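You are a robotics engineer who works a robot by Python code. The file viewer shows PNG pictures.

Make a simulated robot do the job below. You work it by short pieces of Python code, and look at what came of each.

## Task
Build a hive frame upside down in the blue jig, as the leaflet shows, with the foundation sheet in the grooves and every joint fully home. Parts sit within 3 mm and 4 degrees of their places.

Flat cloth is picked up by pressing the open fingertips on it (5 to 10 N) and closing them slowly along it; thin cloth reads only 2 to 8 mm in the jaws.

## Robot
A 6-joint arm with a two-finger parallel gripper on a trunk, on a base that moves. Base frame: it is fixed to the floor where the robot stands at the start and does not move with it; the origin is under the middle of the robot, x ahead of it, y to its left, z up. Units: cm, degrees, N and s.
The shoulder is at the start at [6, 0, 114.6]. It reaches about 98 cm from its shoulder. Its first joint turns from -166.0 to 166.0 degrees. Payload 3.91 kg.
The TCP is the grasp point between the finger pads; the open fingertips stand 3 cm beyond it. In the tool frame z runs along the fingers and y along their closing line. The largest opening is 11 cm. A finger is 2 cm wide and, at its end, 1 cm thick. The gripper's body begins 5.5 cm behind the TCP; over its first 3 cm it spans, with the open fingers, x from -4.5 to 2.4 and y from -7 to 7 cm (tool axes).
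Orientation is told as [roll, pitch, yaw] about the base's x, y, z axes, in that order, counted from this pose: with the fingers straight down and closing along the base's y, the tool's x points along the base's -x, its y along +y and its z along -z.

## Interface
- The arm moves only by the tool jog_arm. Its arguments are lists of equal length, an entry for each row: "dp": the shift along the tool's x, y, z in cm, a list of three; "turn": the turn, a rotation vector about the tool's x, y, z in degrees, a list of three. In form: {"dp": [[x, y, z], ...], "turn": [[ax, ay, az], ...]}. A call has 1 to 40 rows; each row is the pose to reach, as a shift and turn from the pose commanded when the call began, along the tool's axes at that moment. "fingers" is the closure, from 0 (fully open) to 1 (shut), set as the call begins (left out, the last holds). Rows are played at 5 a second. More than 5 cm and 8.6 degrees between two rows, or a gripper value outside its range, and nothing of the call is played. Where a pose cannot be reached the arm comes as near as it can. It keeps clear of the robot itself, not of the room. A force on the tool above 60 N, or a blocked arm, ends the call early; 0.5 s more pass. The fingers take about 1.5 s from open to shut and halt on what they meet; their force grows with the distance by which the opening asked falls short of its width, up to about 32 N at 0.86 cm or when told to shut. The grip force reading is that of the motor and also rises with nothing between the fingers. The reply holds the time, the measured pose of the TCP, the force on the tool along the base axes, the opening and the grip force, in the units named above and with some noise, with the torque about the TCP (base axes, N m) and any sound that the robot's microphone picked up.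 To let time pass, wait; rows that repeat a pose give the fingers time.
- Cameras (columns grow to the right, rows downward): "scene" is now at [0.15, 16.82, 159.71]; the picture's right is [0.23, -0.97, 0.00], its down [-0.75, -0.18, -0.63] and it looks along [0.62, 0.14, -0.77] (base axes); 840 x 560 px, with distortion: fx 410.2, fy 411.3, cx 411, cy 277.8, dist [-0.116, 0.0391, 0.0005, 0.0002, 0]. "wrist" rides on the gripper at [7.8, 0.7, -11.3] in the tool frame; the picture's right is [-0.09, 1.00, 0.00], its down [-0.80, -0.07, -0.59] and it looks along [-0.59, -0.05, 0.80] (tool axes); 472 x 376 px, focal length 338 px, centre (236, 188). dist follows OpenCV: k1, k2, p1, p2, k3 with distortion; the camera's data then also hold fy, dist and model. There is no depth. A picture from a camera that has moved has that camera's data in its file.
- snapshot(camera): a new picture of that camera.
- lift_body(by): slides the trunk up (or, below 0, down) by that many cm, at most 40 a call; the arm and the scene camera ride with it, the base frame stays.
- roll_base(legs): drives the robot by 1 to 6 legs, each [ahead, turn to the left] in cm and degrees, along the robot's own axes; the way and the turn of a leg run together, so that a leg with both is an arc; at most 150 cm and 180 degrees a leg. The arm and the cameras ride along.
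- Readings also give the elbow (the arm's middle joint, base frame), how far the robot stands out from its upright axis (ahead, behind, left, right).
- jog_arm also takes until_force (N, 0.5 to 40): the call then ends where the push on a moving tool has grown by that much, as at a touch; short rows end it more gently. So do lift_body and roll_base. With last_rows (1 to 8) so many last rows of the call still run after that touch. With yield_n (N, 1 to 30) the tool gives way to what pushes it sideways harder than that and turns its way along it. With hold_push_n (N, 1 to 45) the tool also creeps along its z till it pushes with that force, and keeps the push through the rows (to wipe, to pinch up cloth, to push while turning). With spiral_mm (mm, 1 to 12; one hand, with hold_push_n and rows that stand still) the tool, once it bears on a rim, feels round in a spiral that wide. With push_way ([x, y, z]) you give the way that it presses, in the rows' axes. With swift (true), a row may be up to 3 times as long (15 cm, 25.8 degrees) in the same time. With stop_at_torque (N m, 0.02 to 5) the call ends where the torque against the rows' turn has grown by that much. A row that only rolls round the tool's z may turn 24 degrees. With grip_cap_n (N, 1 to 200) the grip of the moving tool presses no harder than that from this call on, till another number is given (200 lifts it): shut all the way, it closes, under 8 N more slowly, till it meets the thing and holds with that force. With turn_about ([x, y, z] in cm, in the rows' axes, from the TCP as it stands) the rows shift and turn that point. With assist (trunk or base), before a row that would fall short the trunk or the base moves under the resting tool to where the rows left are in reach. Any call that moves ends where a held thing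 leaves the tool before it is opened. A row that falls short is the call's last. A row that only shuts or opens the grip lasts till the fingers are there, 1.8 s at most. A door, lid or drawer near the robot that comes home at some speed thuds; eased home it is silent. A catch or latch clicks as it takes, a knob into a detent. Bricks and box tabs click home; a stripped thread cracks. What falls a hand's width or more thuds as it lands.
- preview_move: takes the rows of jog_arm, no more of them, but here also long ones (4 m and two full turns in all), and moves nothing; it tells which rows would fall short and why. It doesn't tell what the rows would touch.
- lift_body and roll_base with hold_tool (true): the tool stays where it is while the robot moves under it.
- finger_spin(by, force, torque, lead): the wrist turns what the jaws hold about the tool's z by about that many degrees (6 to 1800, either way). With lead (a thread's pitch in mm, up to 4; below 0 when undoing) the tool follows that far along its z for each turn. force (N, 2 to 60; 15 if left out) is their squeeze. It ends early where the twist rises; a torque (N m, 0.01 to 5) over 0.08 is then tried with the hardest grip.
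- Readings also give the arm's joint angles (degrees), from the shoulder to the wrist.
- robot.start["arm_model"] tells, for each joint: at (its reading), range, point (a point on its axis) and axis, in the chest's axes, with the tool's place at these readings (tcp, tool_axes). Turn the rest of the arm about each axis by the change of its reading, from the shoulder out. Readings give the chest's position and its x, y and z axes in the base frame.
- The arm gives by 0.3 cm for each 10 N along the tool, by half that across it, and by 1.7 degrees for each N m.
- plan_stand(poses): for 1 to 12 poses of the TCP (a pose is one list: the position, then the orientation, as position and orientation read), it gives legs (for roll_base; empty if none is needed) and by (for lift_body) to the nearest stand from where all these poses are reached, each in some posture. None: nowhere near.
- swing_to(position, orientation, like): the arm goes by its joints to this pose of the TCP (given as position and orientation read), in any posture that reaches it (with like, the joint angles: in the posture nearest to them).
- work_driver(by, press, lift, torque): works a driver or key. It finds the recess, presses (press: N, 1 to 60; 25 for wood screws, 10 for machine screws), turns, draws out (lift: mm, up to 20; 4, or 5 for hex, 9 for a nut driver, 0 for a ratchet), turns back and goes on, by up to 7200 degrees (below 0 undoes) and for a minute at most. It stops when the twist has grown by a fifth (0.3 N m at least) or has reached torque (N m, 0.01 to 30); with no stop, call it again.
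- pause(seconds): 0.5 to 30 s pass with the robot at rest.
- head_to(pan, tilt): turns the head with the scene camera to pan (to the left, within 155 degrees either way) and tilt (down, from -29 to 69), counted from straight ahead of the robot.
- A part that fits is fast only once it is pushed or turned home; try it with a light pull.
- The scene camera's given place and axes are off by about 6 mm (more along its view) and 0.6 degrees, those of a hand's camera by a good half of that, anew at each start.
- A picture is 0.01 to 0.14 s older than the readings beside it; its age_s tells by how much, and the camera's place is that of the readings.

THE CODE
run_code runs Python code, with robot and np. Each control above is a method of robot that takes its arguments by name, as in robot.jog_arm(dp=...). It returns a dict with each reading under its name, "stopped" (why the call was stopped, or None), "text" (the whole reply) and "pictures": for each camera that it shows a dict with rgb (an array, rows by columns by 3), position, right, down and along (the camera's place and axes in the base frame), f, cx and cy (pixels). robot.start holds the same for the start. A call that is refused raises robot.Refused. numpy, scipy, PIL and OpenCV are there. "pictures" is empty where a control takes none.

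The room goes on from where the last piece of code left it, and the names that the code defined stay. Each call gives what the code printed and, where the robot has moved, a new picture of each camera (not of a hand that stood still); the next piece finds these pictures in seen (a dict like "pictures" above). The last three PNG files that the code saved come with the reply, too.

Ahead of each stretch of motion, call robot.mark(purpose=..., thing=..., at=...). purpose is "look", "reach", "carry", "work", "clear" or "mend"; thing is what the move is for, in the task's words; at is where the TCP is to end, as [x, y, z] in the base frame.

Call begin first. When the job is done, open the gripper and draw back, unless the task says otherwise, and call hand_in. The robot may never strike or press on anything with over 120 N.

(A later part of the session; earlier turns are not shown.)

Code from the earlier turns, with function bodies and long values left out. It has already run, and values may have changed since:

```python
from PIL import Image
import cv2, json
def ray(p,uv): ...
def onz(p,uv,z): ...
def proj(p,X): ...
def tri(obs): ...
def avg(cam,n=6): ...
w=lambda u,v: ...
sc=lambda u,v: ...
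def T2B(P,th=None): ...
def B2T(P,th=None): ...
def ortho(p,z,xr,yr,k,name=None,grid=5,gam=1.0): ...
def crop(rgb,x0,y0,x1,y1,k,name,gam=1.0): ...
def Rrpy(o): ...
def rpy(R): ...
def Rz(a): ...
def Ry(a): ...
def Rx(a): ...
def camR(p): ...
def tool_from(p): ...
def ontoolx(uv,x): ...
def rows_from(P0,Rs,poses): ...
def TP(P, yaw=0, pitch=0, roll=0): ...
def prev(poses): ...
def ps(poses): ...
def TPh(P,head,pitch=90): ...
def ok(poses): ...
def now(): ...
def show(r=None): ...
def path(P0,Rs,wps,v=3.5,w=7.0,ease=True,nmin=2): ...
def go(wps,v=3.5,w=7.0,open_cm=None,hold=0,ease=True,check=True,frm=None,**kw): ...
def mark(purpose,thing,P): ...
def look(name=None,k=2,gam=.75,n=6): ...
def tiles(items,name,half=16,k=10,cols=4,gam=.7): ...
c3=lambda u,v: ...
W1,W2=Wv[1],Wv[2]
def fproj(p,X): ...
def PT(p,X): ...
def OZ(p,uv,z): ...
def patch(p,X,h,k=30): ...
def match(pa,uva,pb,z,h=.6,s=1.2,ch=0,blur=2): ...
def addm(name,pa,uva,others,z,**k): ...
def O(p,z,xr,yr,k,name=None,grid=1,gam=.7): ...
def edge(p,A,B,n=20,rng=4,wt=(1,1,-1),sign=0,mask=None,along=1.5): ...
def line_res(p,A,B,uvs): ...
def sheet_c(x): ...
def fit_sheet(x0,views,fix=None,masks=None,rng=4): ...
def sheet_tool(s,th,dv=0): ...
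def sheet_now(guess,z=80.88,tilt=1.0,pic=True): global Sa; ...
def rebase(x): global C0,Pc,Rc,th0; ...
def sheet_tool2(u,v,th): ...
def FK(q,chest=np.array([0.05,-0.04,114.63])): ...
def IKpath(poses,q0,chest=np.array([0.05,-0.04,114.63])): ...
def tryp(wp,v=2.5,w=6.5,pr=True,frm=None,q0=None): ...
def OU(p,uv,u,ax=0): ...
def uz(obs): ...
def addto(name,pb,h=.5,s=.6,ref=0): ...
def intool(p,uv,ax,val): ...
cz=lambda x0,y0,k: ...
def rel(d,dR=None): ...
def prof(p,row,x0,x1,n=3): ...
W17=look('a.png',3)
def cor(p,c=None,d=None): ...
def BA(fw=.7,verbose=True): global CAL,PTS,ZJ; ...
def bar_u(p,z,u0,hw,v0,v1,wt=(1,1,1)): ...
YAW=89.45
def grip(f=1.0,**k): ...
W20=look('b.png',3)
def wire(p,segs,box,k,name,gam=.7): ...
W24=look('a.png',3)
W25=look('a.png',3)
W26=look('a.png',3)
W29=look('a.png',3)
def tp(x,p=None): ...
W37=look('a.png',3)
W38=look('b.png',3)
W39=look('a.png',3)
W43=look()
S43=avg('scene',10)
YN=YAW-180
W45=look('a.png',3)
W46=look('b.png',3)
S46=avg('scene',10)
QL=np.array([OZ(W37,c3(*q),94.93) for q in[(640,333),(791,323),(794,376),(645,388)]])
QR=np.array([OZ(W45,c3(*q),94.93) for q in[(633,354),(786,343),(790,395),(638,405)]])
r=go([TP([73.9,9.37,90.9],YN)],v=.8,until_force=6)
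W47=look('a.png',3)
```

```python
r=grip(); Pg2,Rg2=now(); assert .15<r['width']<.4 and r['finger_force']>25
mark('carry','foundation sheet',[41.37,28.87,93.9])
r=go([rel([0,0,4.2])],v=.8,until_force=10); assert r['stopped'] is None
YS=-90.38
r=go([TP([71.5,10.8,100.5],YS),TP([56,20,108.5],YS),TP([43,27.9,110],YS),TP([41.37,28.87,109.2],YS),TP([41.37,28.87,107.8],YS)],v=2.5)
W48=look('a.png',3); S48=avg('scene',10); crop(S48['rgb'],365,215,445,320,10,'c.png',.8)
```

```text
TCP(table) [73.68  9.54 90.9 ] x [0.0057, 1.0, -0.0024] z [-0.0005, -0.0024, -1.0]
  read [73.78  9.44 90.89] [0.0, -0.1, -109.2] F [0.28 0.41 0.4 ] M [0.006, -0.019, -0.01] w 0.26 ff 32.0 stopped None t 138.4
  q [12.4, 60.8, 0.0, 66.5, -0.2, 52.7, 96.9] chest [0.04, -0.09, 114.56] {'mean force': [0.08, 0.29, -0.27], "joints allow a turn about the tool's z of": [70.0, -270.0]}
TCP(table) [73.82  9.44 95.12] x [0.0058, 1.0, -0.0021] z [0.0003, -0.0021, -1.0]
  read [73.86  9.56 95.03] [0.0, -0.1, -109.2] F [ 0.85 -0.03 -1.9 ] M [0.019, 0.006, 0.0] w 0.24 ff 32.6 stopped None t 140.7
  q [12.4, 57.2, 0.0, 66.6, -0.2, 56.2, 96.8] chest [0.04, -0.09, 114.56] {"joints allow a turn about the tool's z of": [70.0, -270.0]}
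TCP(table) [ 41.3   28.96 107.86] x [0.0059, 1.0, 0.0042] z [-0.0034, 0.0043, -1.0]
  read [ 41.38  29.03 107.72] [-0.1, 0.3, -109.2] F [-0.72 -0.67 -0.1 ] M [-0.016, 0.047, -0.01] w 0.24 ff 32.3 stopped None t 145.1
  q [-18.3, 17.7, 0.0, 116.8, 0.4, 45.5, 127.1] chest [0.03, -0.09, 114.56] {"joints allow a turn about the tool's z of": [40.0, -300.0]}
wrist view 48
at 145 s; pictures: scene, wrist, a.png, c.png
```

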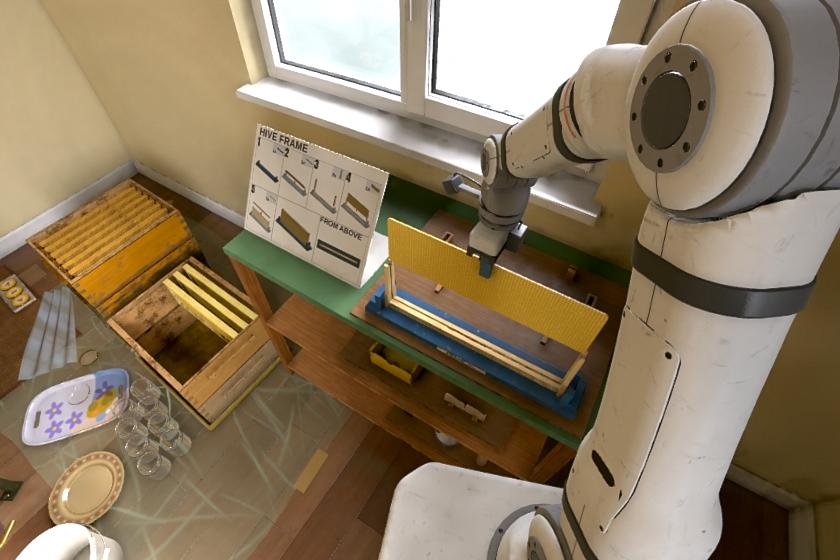

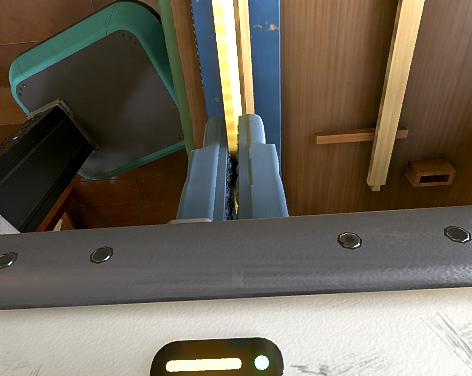

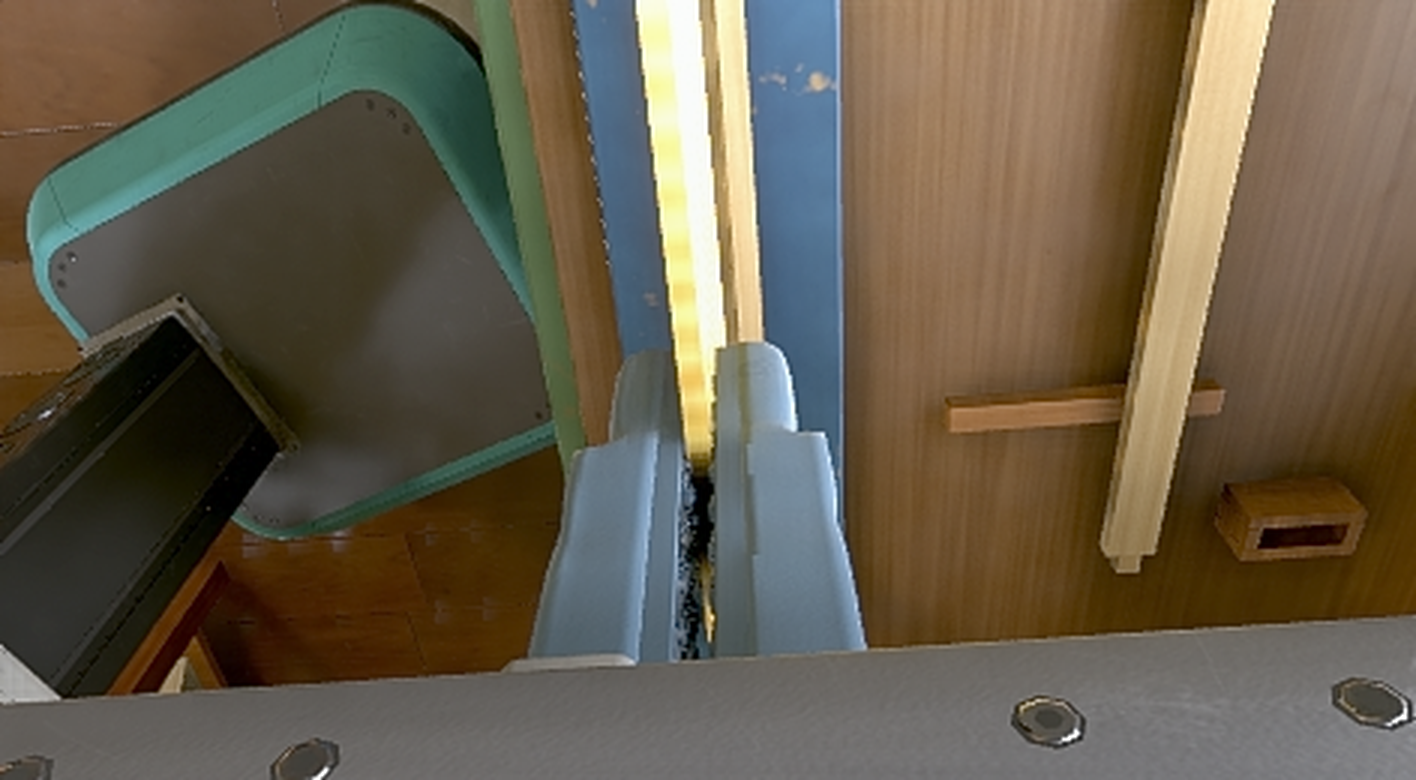

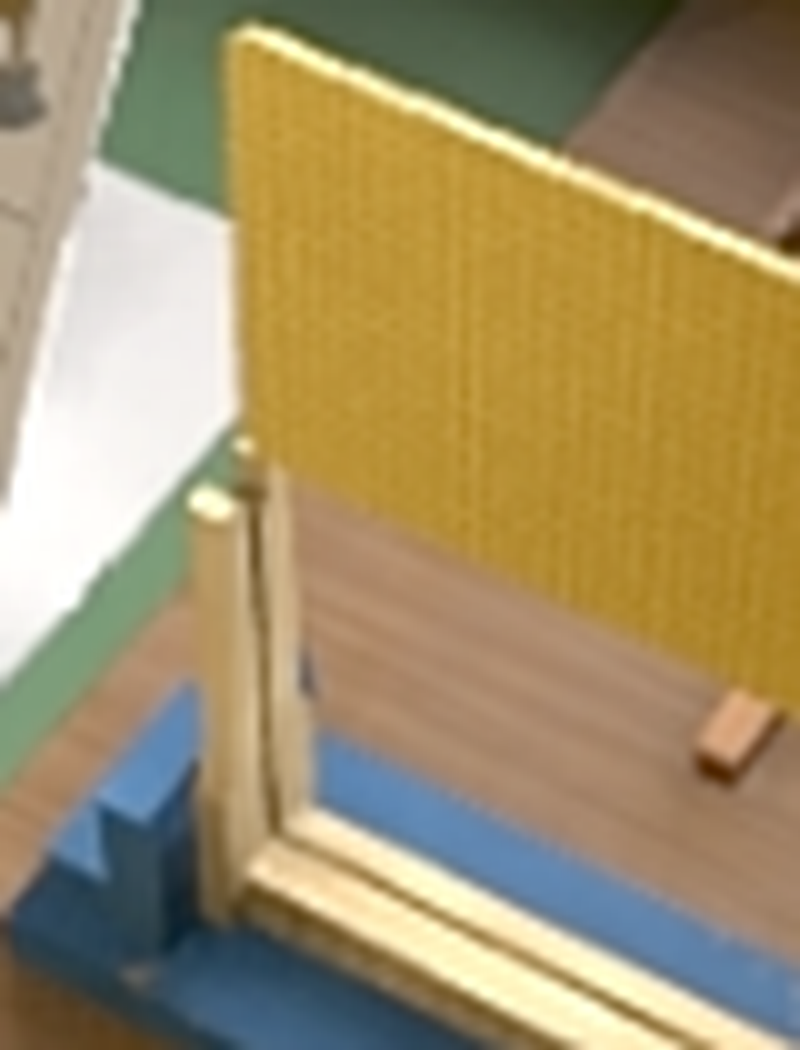

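```python
def front(p,u0,vr,zr,k,name=None,gam=.7,grid=1):
    vs=np.arange(vr[1],vr[0],-1/k); zs=np.arange(zr[1],zr[0],-1/k); Z,V=np.meshgrid(zs,vs,indexing='ij')
    uv=PT(p,np.stack([u0+(V.ravel()-28.8)*.0068,V.ravel(),Z.ravel()],1)).reshape(Z.shape+(2,)).astype(np.float32)
    im=cv2.remap(p['rgb'],uv[...,0],uv[...,1],cv2.INTER_CUBIC); im=(255*(im/255.)**gam).astype(np.uint8)
    for z in np.arange(np.ceil(zr[0]/grid)*grid,zr[1],grid):
        r_=int(round((zr[1]-z)*k)); cv2.putText(im,'%g'%z,(0,r_),0,0.4,(255,255,255),1)
        for v in np.arange(np.ceil(vr[0]/grid)*grid,vr[1],grid):
            c_=int(round((vr[1]-v)*k)); cv2.drawMarker(im,(c_,r_),(255,255,255),0,4,1); cv2.putText(im,'%g'%v,(c_,12),0,0.4,(255,255,255),1)
    if name: Image.fromarray(im).save(name)
    return im
def ends(S,name='a.png',zr=(88,101)): Image.fromarray(np.hstack([front(S,41.37,(45,55),zr,60),front(S,41.37,(3,13),zr,60)])).save(name)
ends(S48)
def vedge(S,v,z0,z1,u,wt=(1,1,-2)):
    e=edge(S,[u,v,z0],[u,v,z1],12,3,wt); X=np.array([OU(S,a,u) for a in e]); return np.median(X[:,1]).round(2)
print('sheet ends',vedge(S48,50,97,103,41.35),vedge(S48,8,97,103,41.05))
print('top bar far edge',OZ(W48,c3(745,5),82.33),OZ(W48,c3(764,335),82.33),'sheet bottom',tp([0,.03,12.05],W48))
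```

```text
sheet ends 49.8 7.71
top bar far edge [42.62 31.56 82.33] [42.57 20.35 82.33] sheet bottom [41.29 29.01 95.81]
at 145 s; pictures: a.png
```

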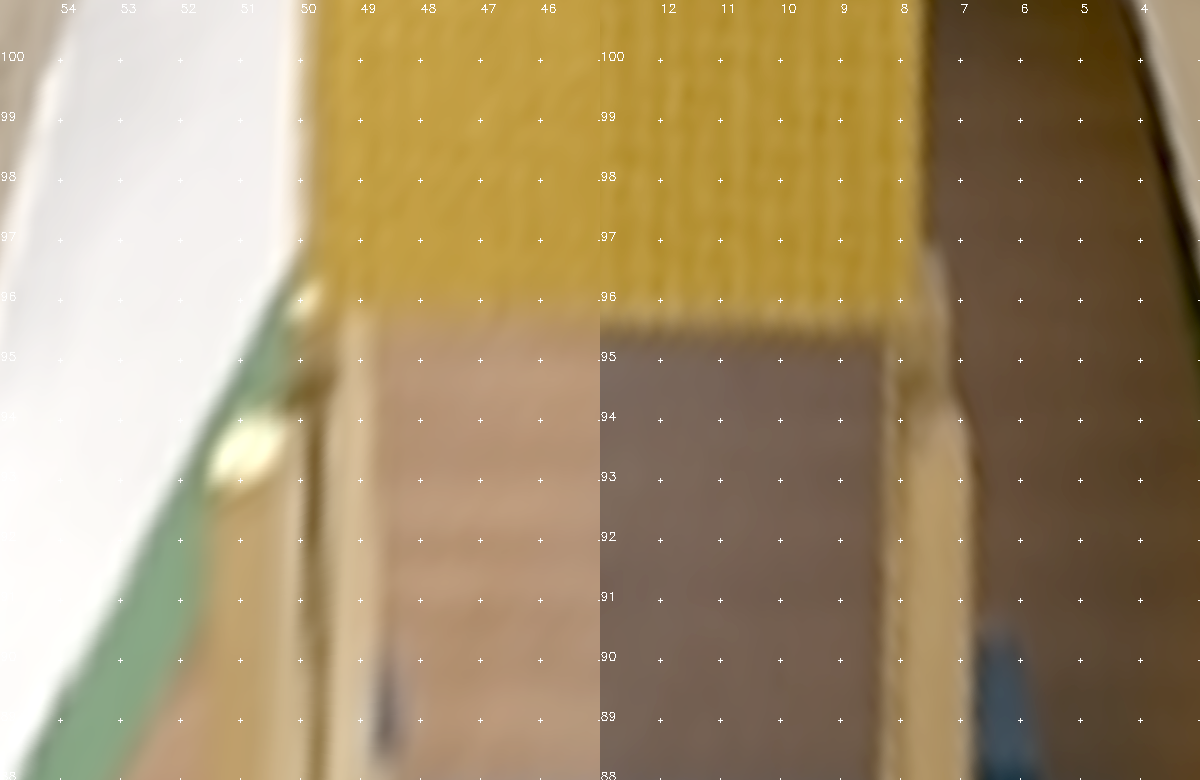

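```python
mark('work','foundation sheet',[41.37,28.95,93.9])
r=go([rel([.02,.02,-.6],Rx(-.25)),rel([.02,.02,-4.2],Rx(-.25))],v=.25,until_force=4)
W49=look(); S49=avg('scene',10); ends(S49)
```

```text
TCP(table) [ 41.46  29.16 103.62] x [0.0051, 1.0, -0.0022] z [0.0022, -0.0022, -1.0]
  read [ 41.38  29.2  103.63] [0.2, -0.1, -109.1] F [-0.23  0.98 -1.  ] M [0.016, -0.016, 0.01] w 0.24 ff 31.6 stopped None t 149.2
  q [-18.6, 22.0, 0.0, 118.5, -0.3, 39.4, 128.0] chest [0.02, -0.09, 114.56] {"joints allow a turn about the tool's z of": [40.0, -300.0]}
wrist view 49
at 149 s; pictures: scene, wrist, a.png
```

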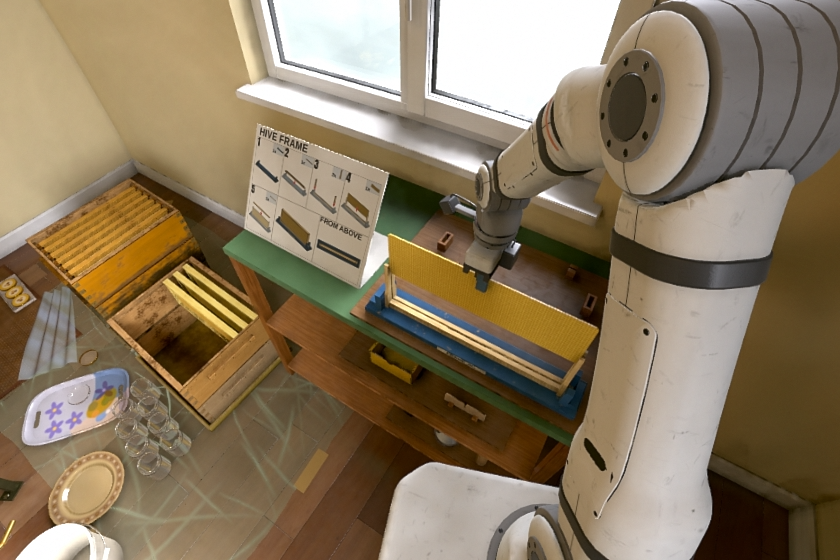

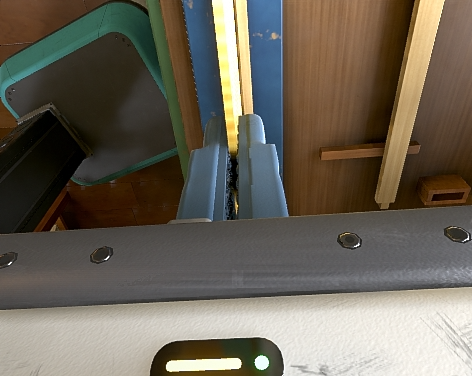

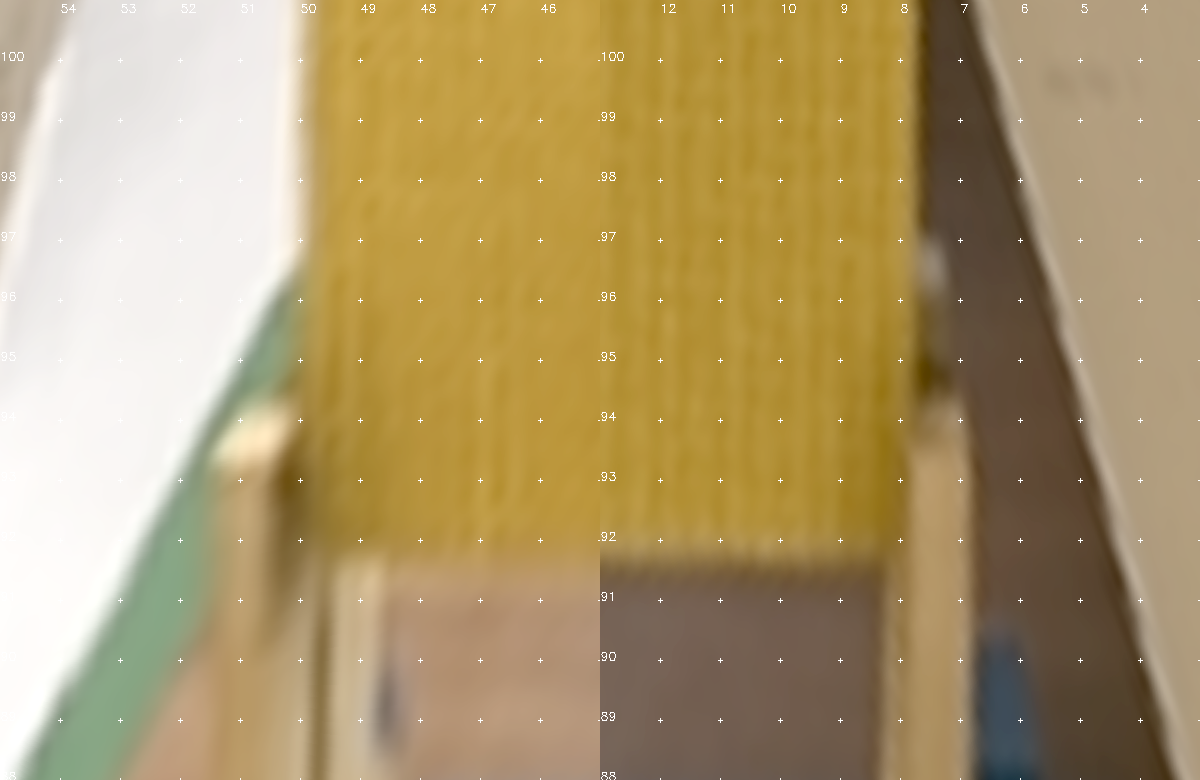

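```python
r=go([rel([-.1,-.05,-1.5]),rel([-.1,-.08,-8.9])],v=.45,until_force=5)
W50=look(); S50=avg('scene',10); ends(S50,zr=(79,98)); crop(W50['rgb'],190,0,290,125,7,'b.png',1)
```

```text
TCP(table) [41.35 28.85 94.73] x [0.0059, 1.0, -0.0027] z [0.0005, -0.0027, -1.0]
  read [41.43 29.04 94.66] [0.1, -0.1, -109.1] F [-0.19  0.57 -0.8 ] M [0.044, 0.026, -0.03] w 0.24 ff 32.0 stopped None t 154.0
  q [-18.5, 32.1, 0.0, 120.7, -0.4, 27.1, 127.9] chest [0.04, -0.08, 114.56] {"joints allow a turn about the tool's z of": [40.0, -300.0]}
wrist view 50
at 154 s; pictures: scene, wrist, a.png, b.png
```

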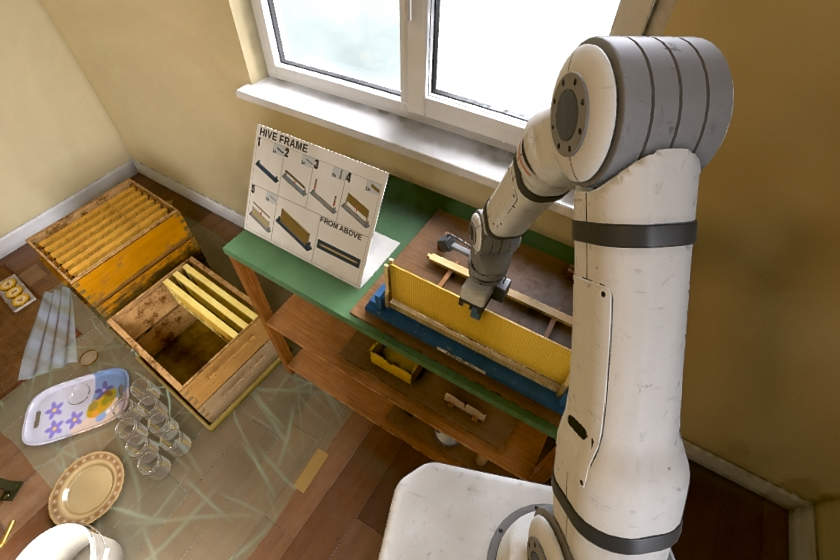

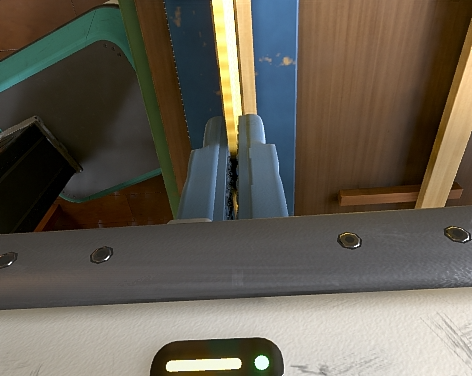

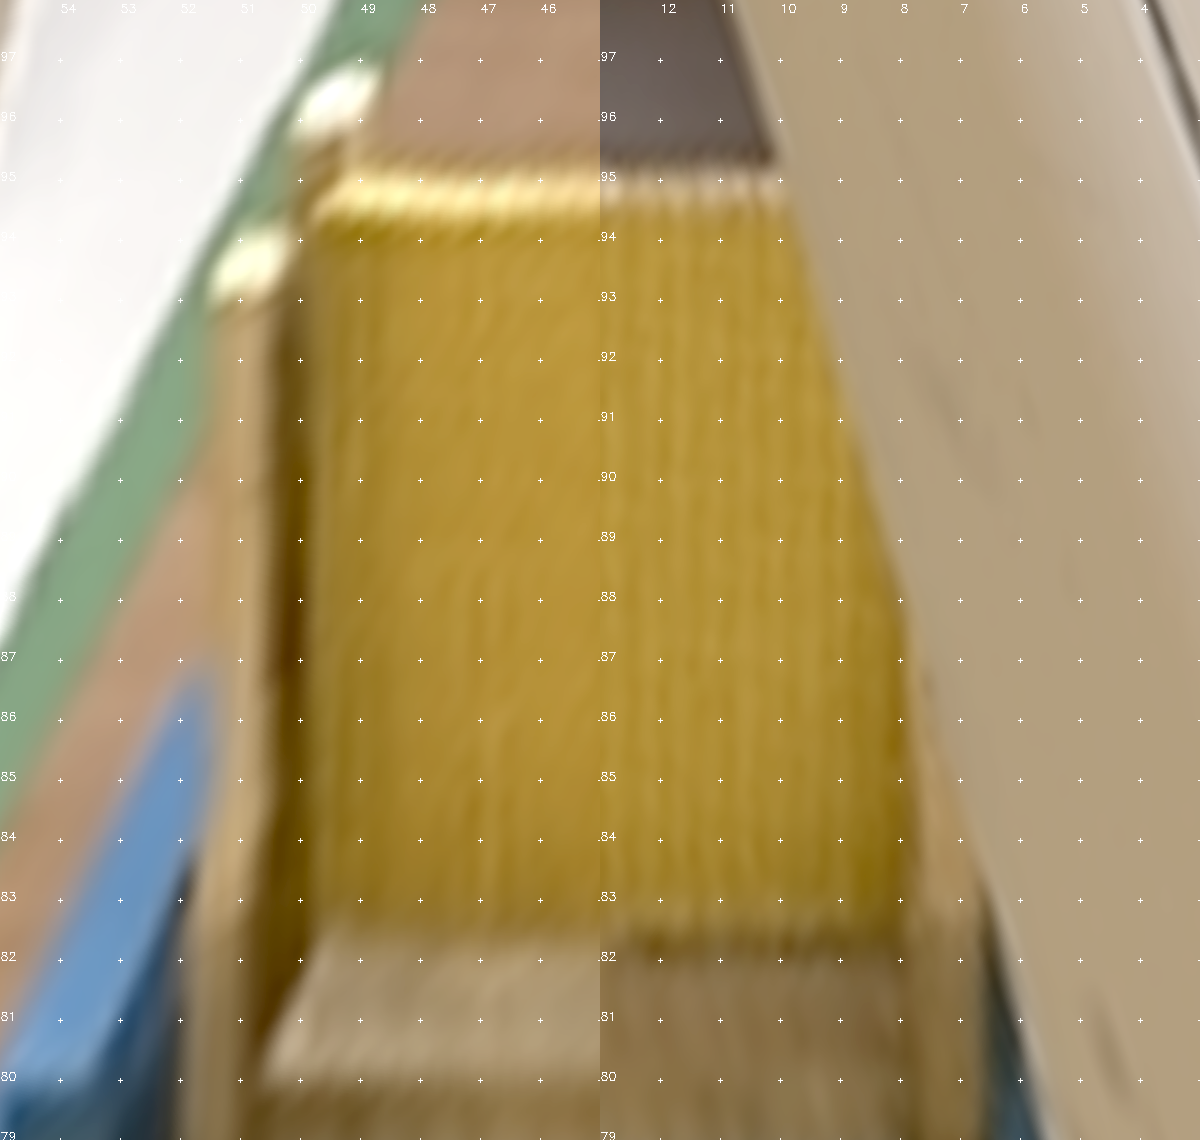

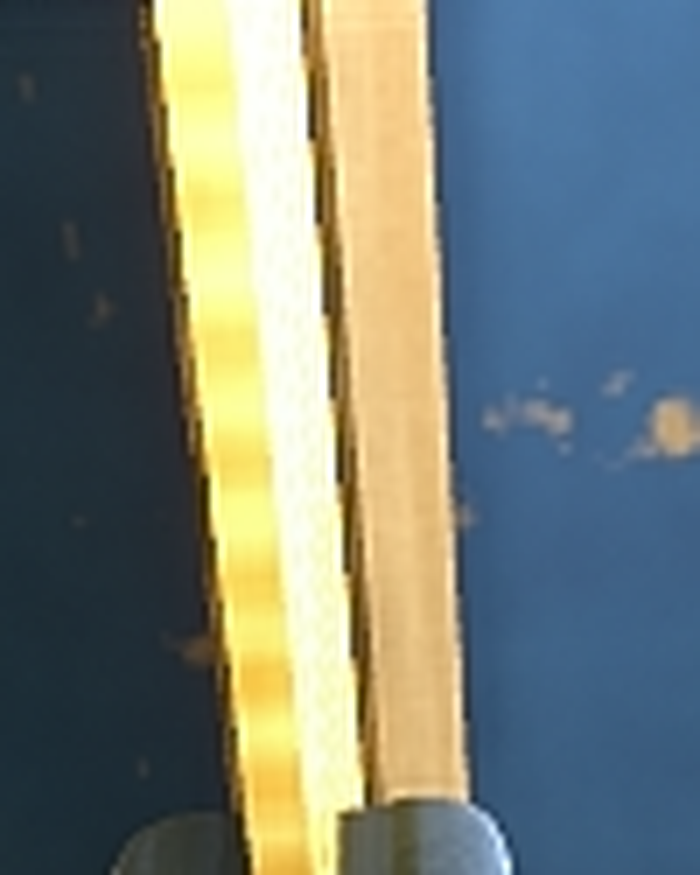

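```python
r=go([rel([0,0,-1.25])],v=.14,ease=False,hold=2,until_force=16)
W51=look(); S51=avg('scene',10); ends(S51,zr=(79,98)); crop(W51['rgb'],190,0,290,125,7,'b.png',1)
```

```text
TCP(table) [41.41 28.92 93.93] x [0.0077, 1.0, -0.0034] z [0.0032, -0.0034, -1.0]
  read [41.37 29.   93.94] [0.2, -0.2, -109.2] F [-0.87  3.19  8.1 ] M [-0.089, 0.075, -0.02] w 0.24 ff 32.1 stopped None t 156.3
  q [-18.5, 33.3, 0.0, 120.7, -0.5, 26.0, 128.1] chest [-0.01, -0.07, 114.57] {'mean force': [0.97, 2.97, 8.15], "joints allow a turn about the tool's z of": [40.0, -300.0]}
wrist view 51
at 156 s; pictures: scene, wrist, a.png, b.png
```

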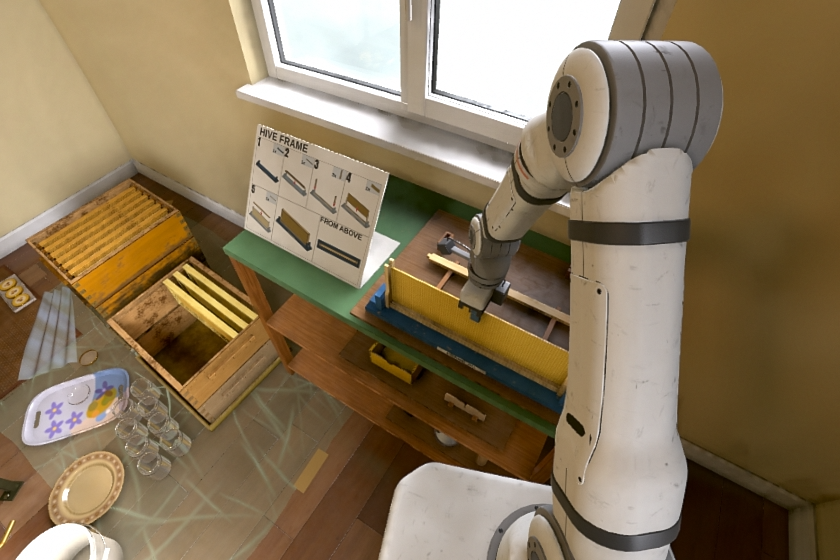

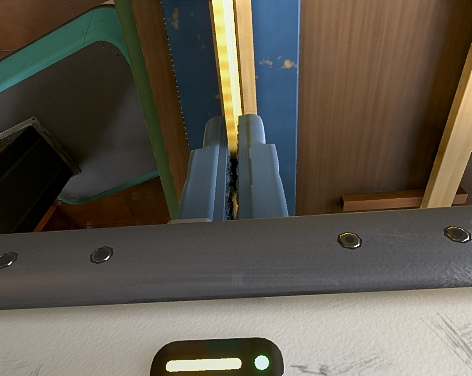

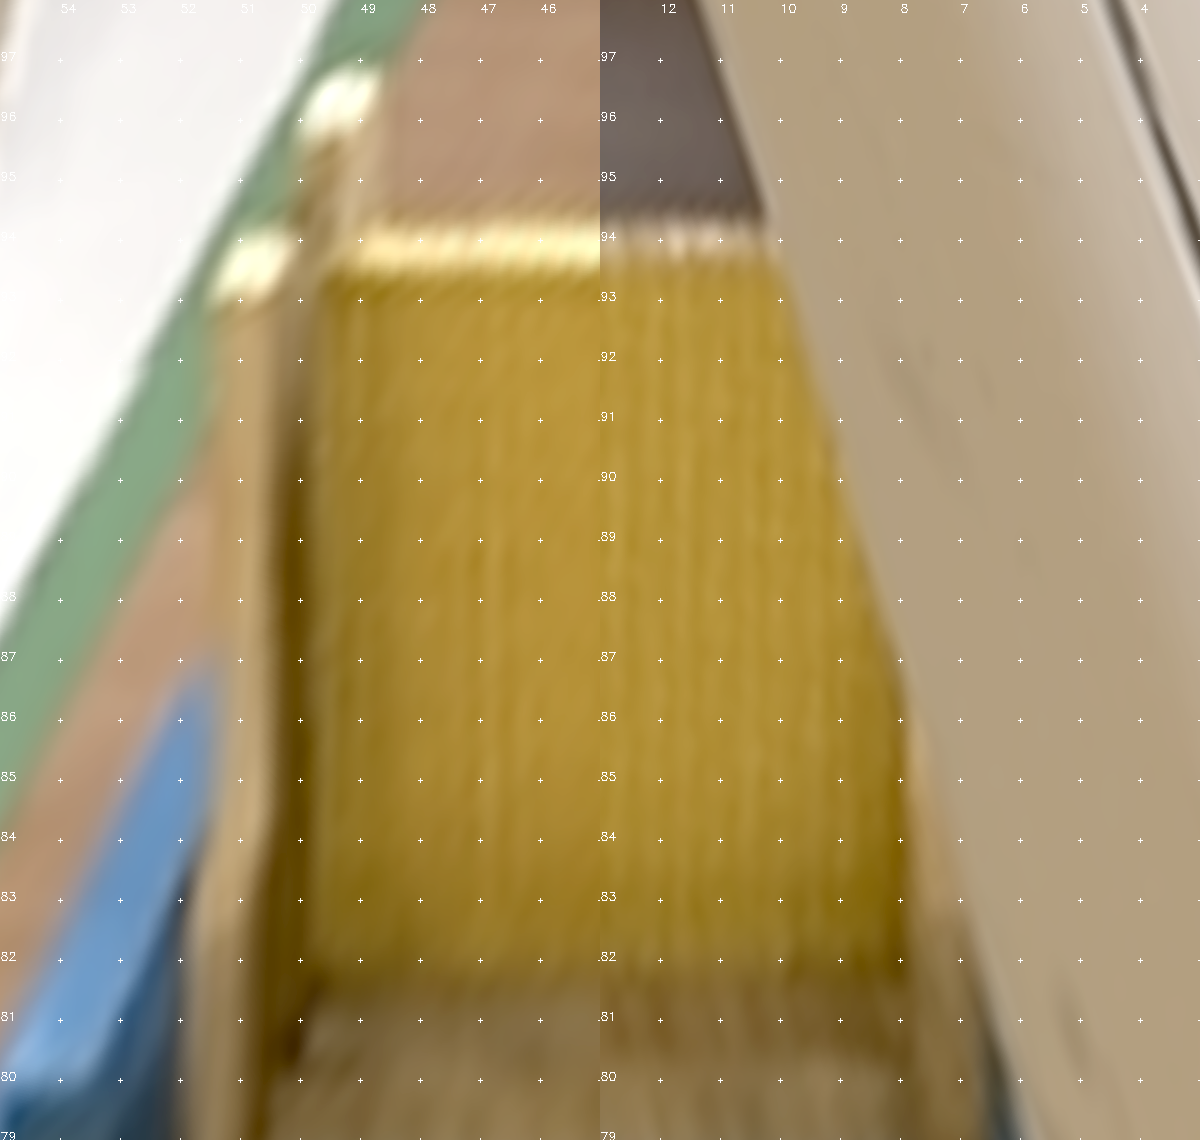

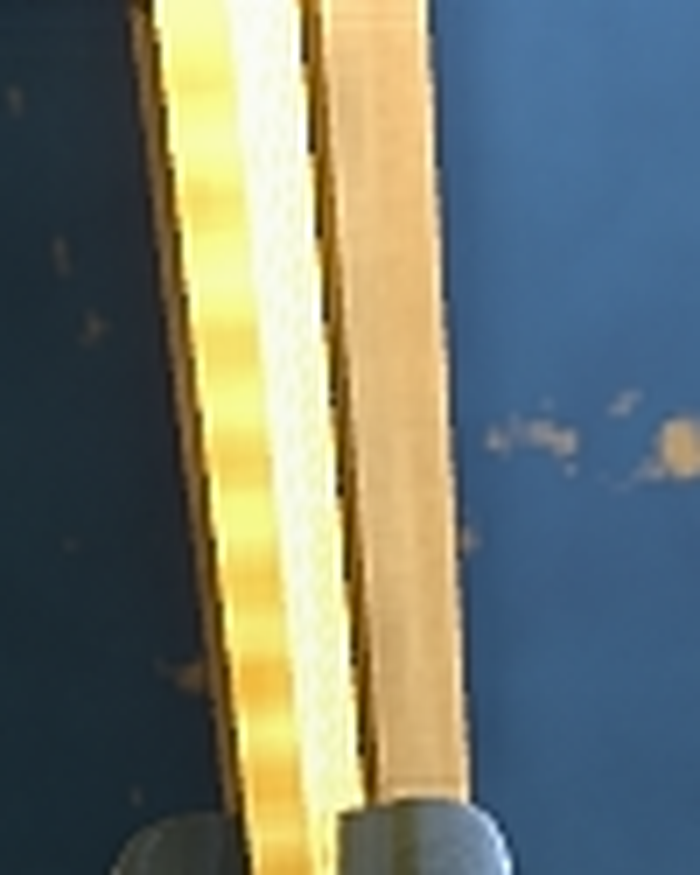

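```python
c=cz(420,55,16)
A=OZ(W24,c(272,345),80.5); print('shoulder foot',A,'top',OU(W24,c(440,447),A[0]))
B=OZ(W24,c(313,497),80.5); print('neck foot',B,'side top',OU(W24,c(440,592),B[0]),'top mid',OU(W24,c(590,586),B[0]-.8),'by v',OU(W24,c(470,594),B[1],1))
print('neck top tri',B2T(tri([(cor(W24),c(470,594)),(cor(W29),cz(185,10,10)(422,478))])[0]),'shoulder tri',B2T(tri([(cor(W24),c(440,447)),(cor(W29),cz(185,10,10)(355,380))])[0]))
for z in (80.9,):
    Image.fromarray(np.vstack([np.hstack([O(p,z,(56,62),(5,10),45) for p in (W1,W38,W39,W45,W46,W48)]),np.hstack([O(p,z,(56,62),(47,52),45) for p in (W24,W25,W26,W29,W37,S46)])])).save('a.png')
crop(W39['rgb'],315,20,370,65,16,'b.png',.6)
crop(W47['rgb'],0,105,55,150,16,'c.png',.6)
```

```text
shoulder foot [42.85 49.54 80.5 ] top [42.85 49.48 82.39]
neck foot [42.39 50.48 80.5 ] side top [42.39 50.5  81.98] top mid [41.59 50.52 82.03] by v [42.28 50.48 82.1 ]
neck top tri [42.26 50.56 82.06] shoulder tri [42.72 49.67 82.15]
at 156 s; pictures: a.png, b.png, c.png
```

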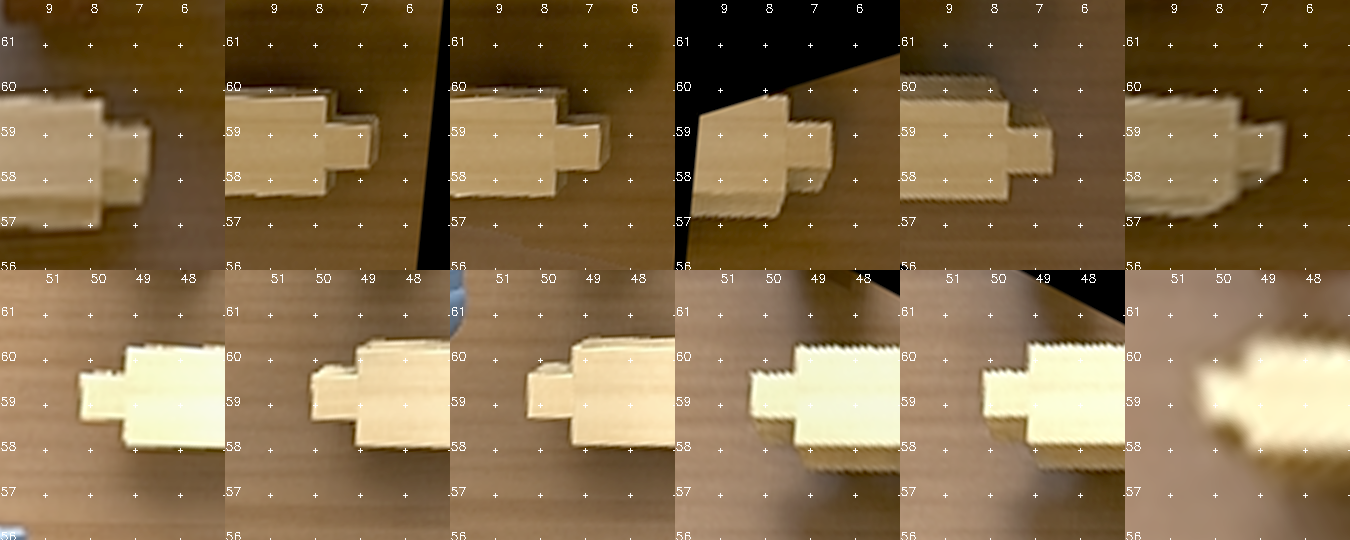

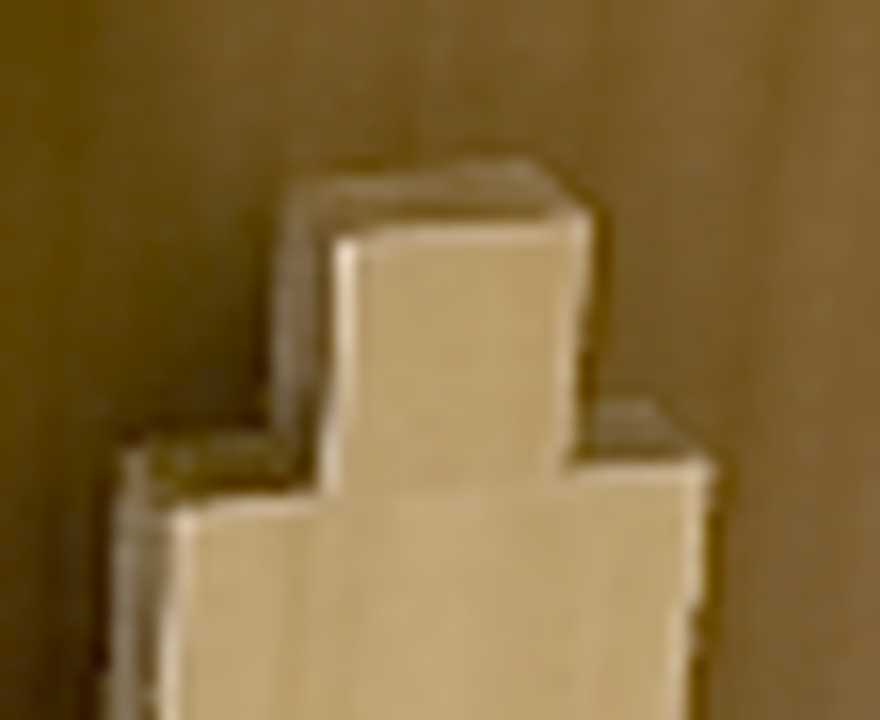

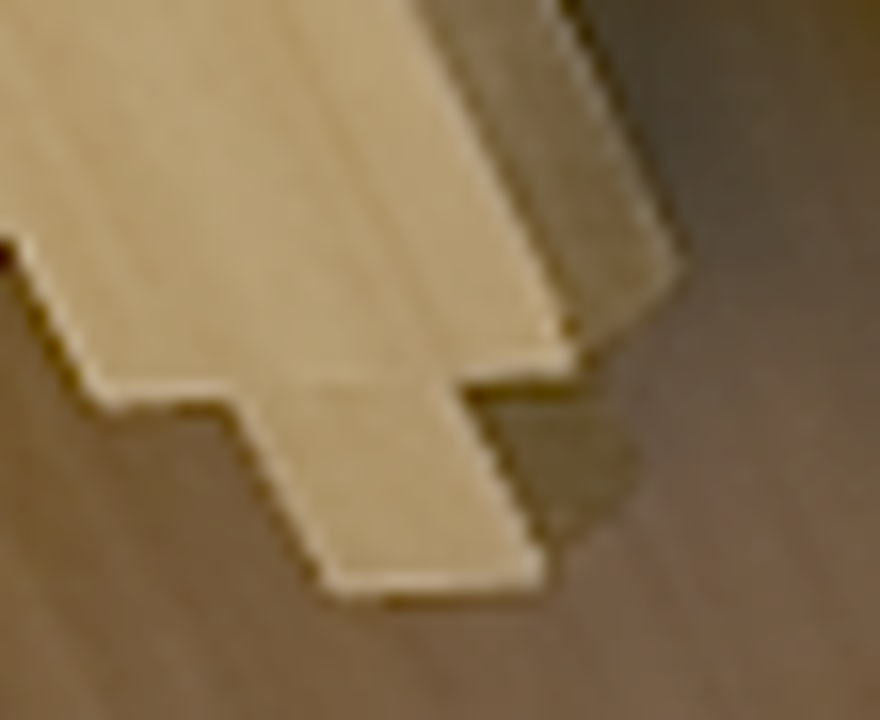

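```python
print('fork floor in stand',OU(W26,c3(692,516),48.98,1),'prong top',OU(W26,c3(763,554),48.98,1))
mark('clear','foundation sheet',[41.4,29,99])
r=go([rel([0,.04,.25])],open_cm=4.4,hold=3,ease=False)
mark('reach','bottom bar',[58.97,28.46,82.4])
YB=-90.65
r=go([TP([41.5,29,98.6],YS)],v=2.5); W52=look('b.png',3)
r=go([TP([45,28.9,99.5],YS),TP([55,28.6,95],YB),TP([58.9,28.46,88],YB),TP([58.97,28.46,85.0],YB)],v=3)
W53=look('a.png',3); S53=avg('scene',10); ends(S53,'c.png',zr=(79,98))
bar_u(W53,80.9,58.97,1.1,24.5,32.5)
```

```text
fork floor in stand [66.23 48.98 92.48] prong top [65.29 48.98 93.5 ]
TCP(table) [41.16 28.94 93.83] x [0.0071, 1.0, -0.0056] z [0.0027, -0.0056, -1.0]
  read [41.21 28.75 93.7 ] [0.2, -0.2, -109.2] F [-0.19  0.25 -0.1 ] M [0.025, -0.013, 0.02] w 4.38 ff 0.1 stopped None t 157.5
  q [-18.5, 33.3, 0.0, 120.9, -0.7, 25.8, 128.4] chest [0.02, -0.09, 114.56] {'mean force': [-0.29, -0.07, -0.18], "joints allow a turn about the tool's z of": [40.0, -300.0]}
TCP(table) [41.68 28.75 98.52] x [0.0076, 1.0, 0.0034] z [-0.0015, 0.0034, -1.0]
  read [41.77 28.83 98.48] [0.0, 0.2, -109.2] F [ 0.19  0.38 -0.1 ] M [0.044, 0.026, 0.01] w 4.38 ff 0.0 stopped None t 158.7
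  q [-17.9, 27.7, 0.0, 120.0, 0.4, 32.2, 126.8] chest [0.03, -0.1, 114.56] {"joints allow a turn about the tool's z of": [40.0, -300.0]}
wrist view 52
TCP(table) [58.78 28.39 84.98] x [0.0076, 1.0, 0.0029] z [-0.0016, 0.0029, -1.0]
  read [58.91 28.45 84.82] [-0.1, 0.2, -109.2] F [-0.03  0.41 -0.1 ] M [0.022, -0.003, 0.03] w 4.38 ff 0.1 stopped None t 161.3
  q [-7.7, 56.0, 0.0, 89.4, 0.3, 34.6, 116.6] chest [0.03, -0.09, 114.56] {"joints allow a turn about the tool's z of": [50.0, -290.0]}
wrist view 53
edges 57.77 59.96 mid 58.86 at v 28.5 yaw [-0.66 -0.61]
at 161 s; pictures: scene, wrist, b.png, a.png, c.png
```

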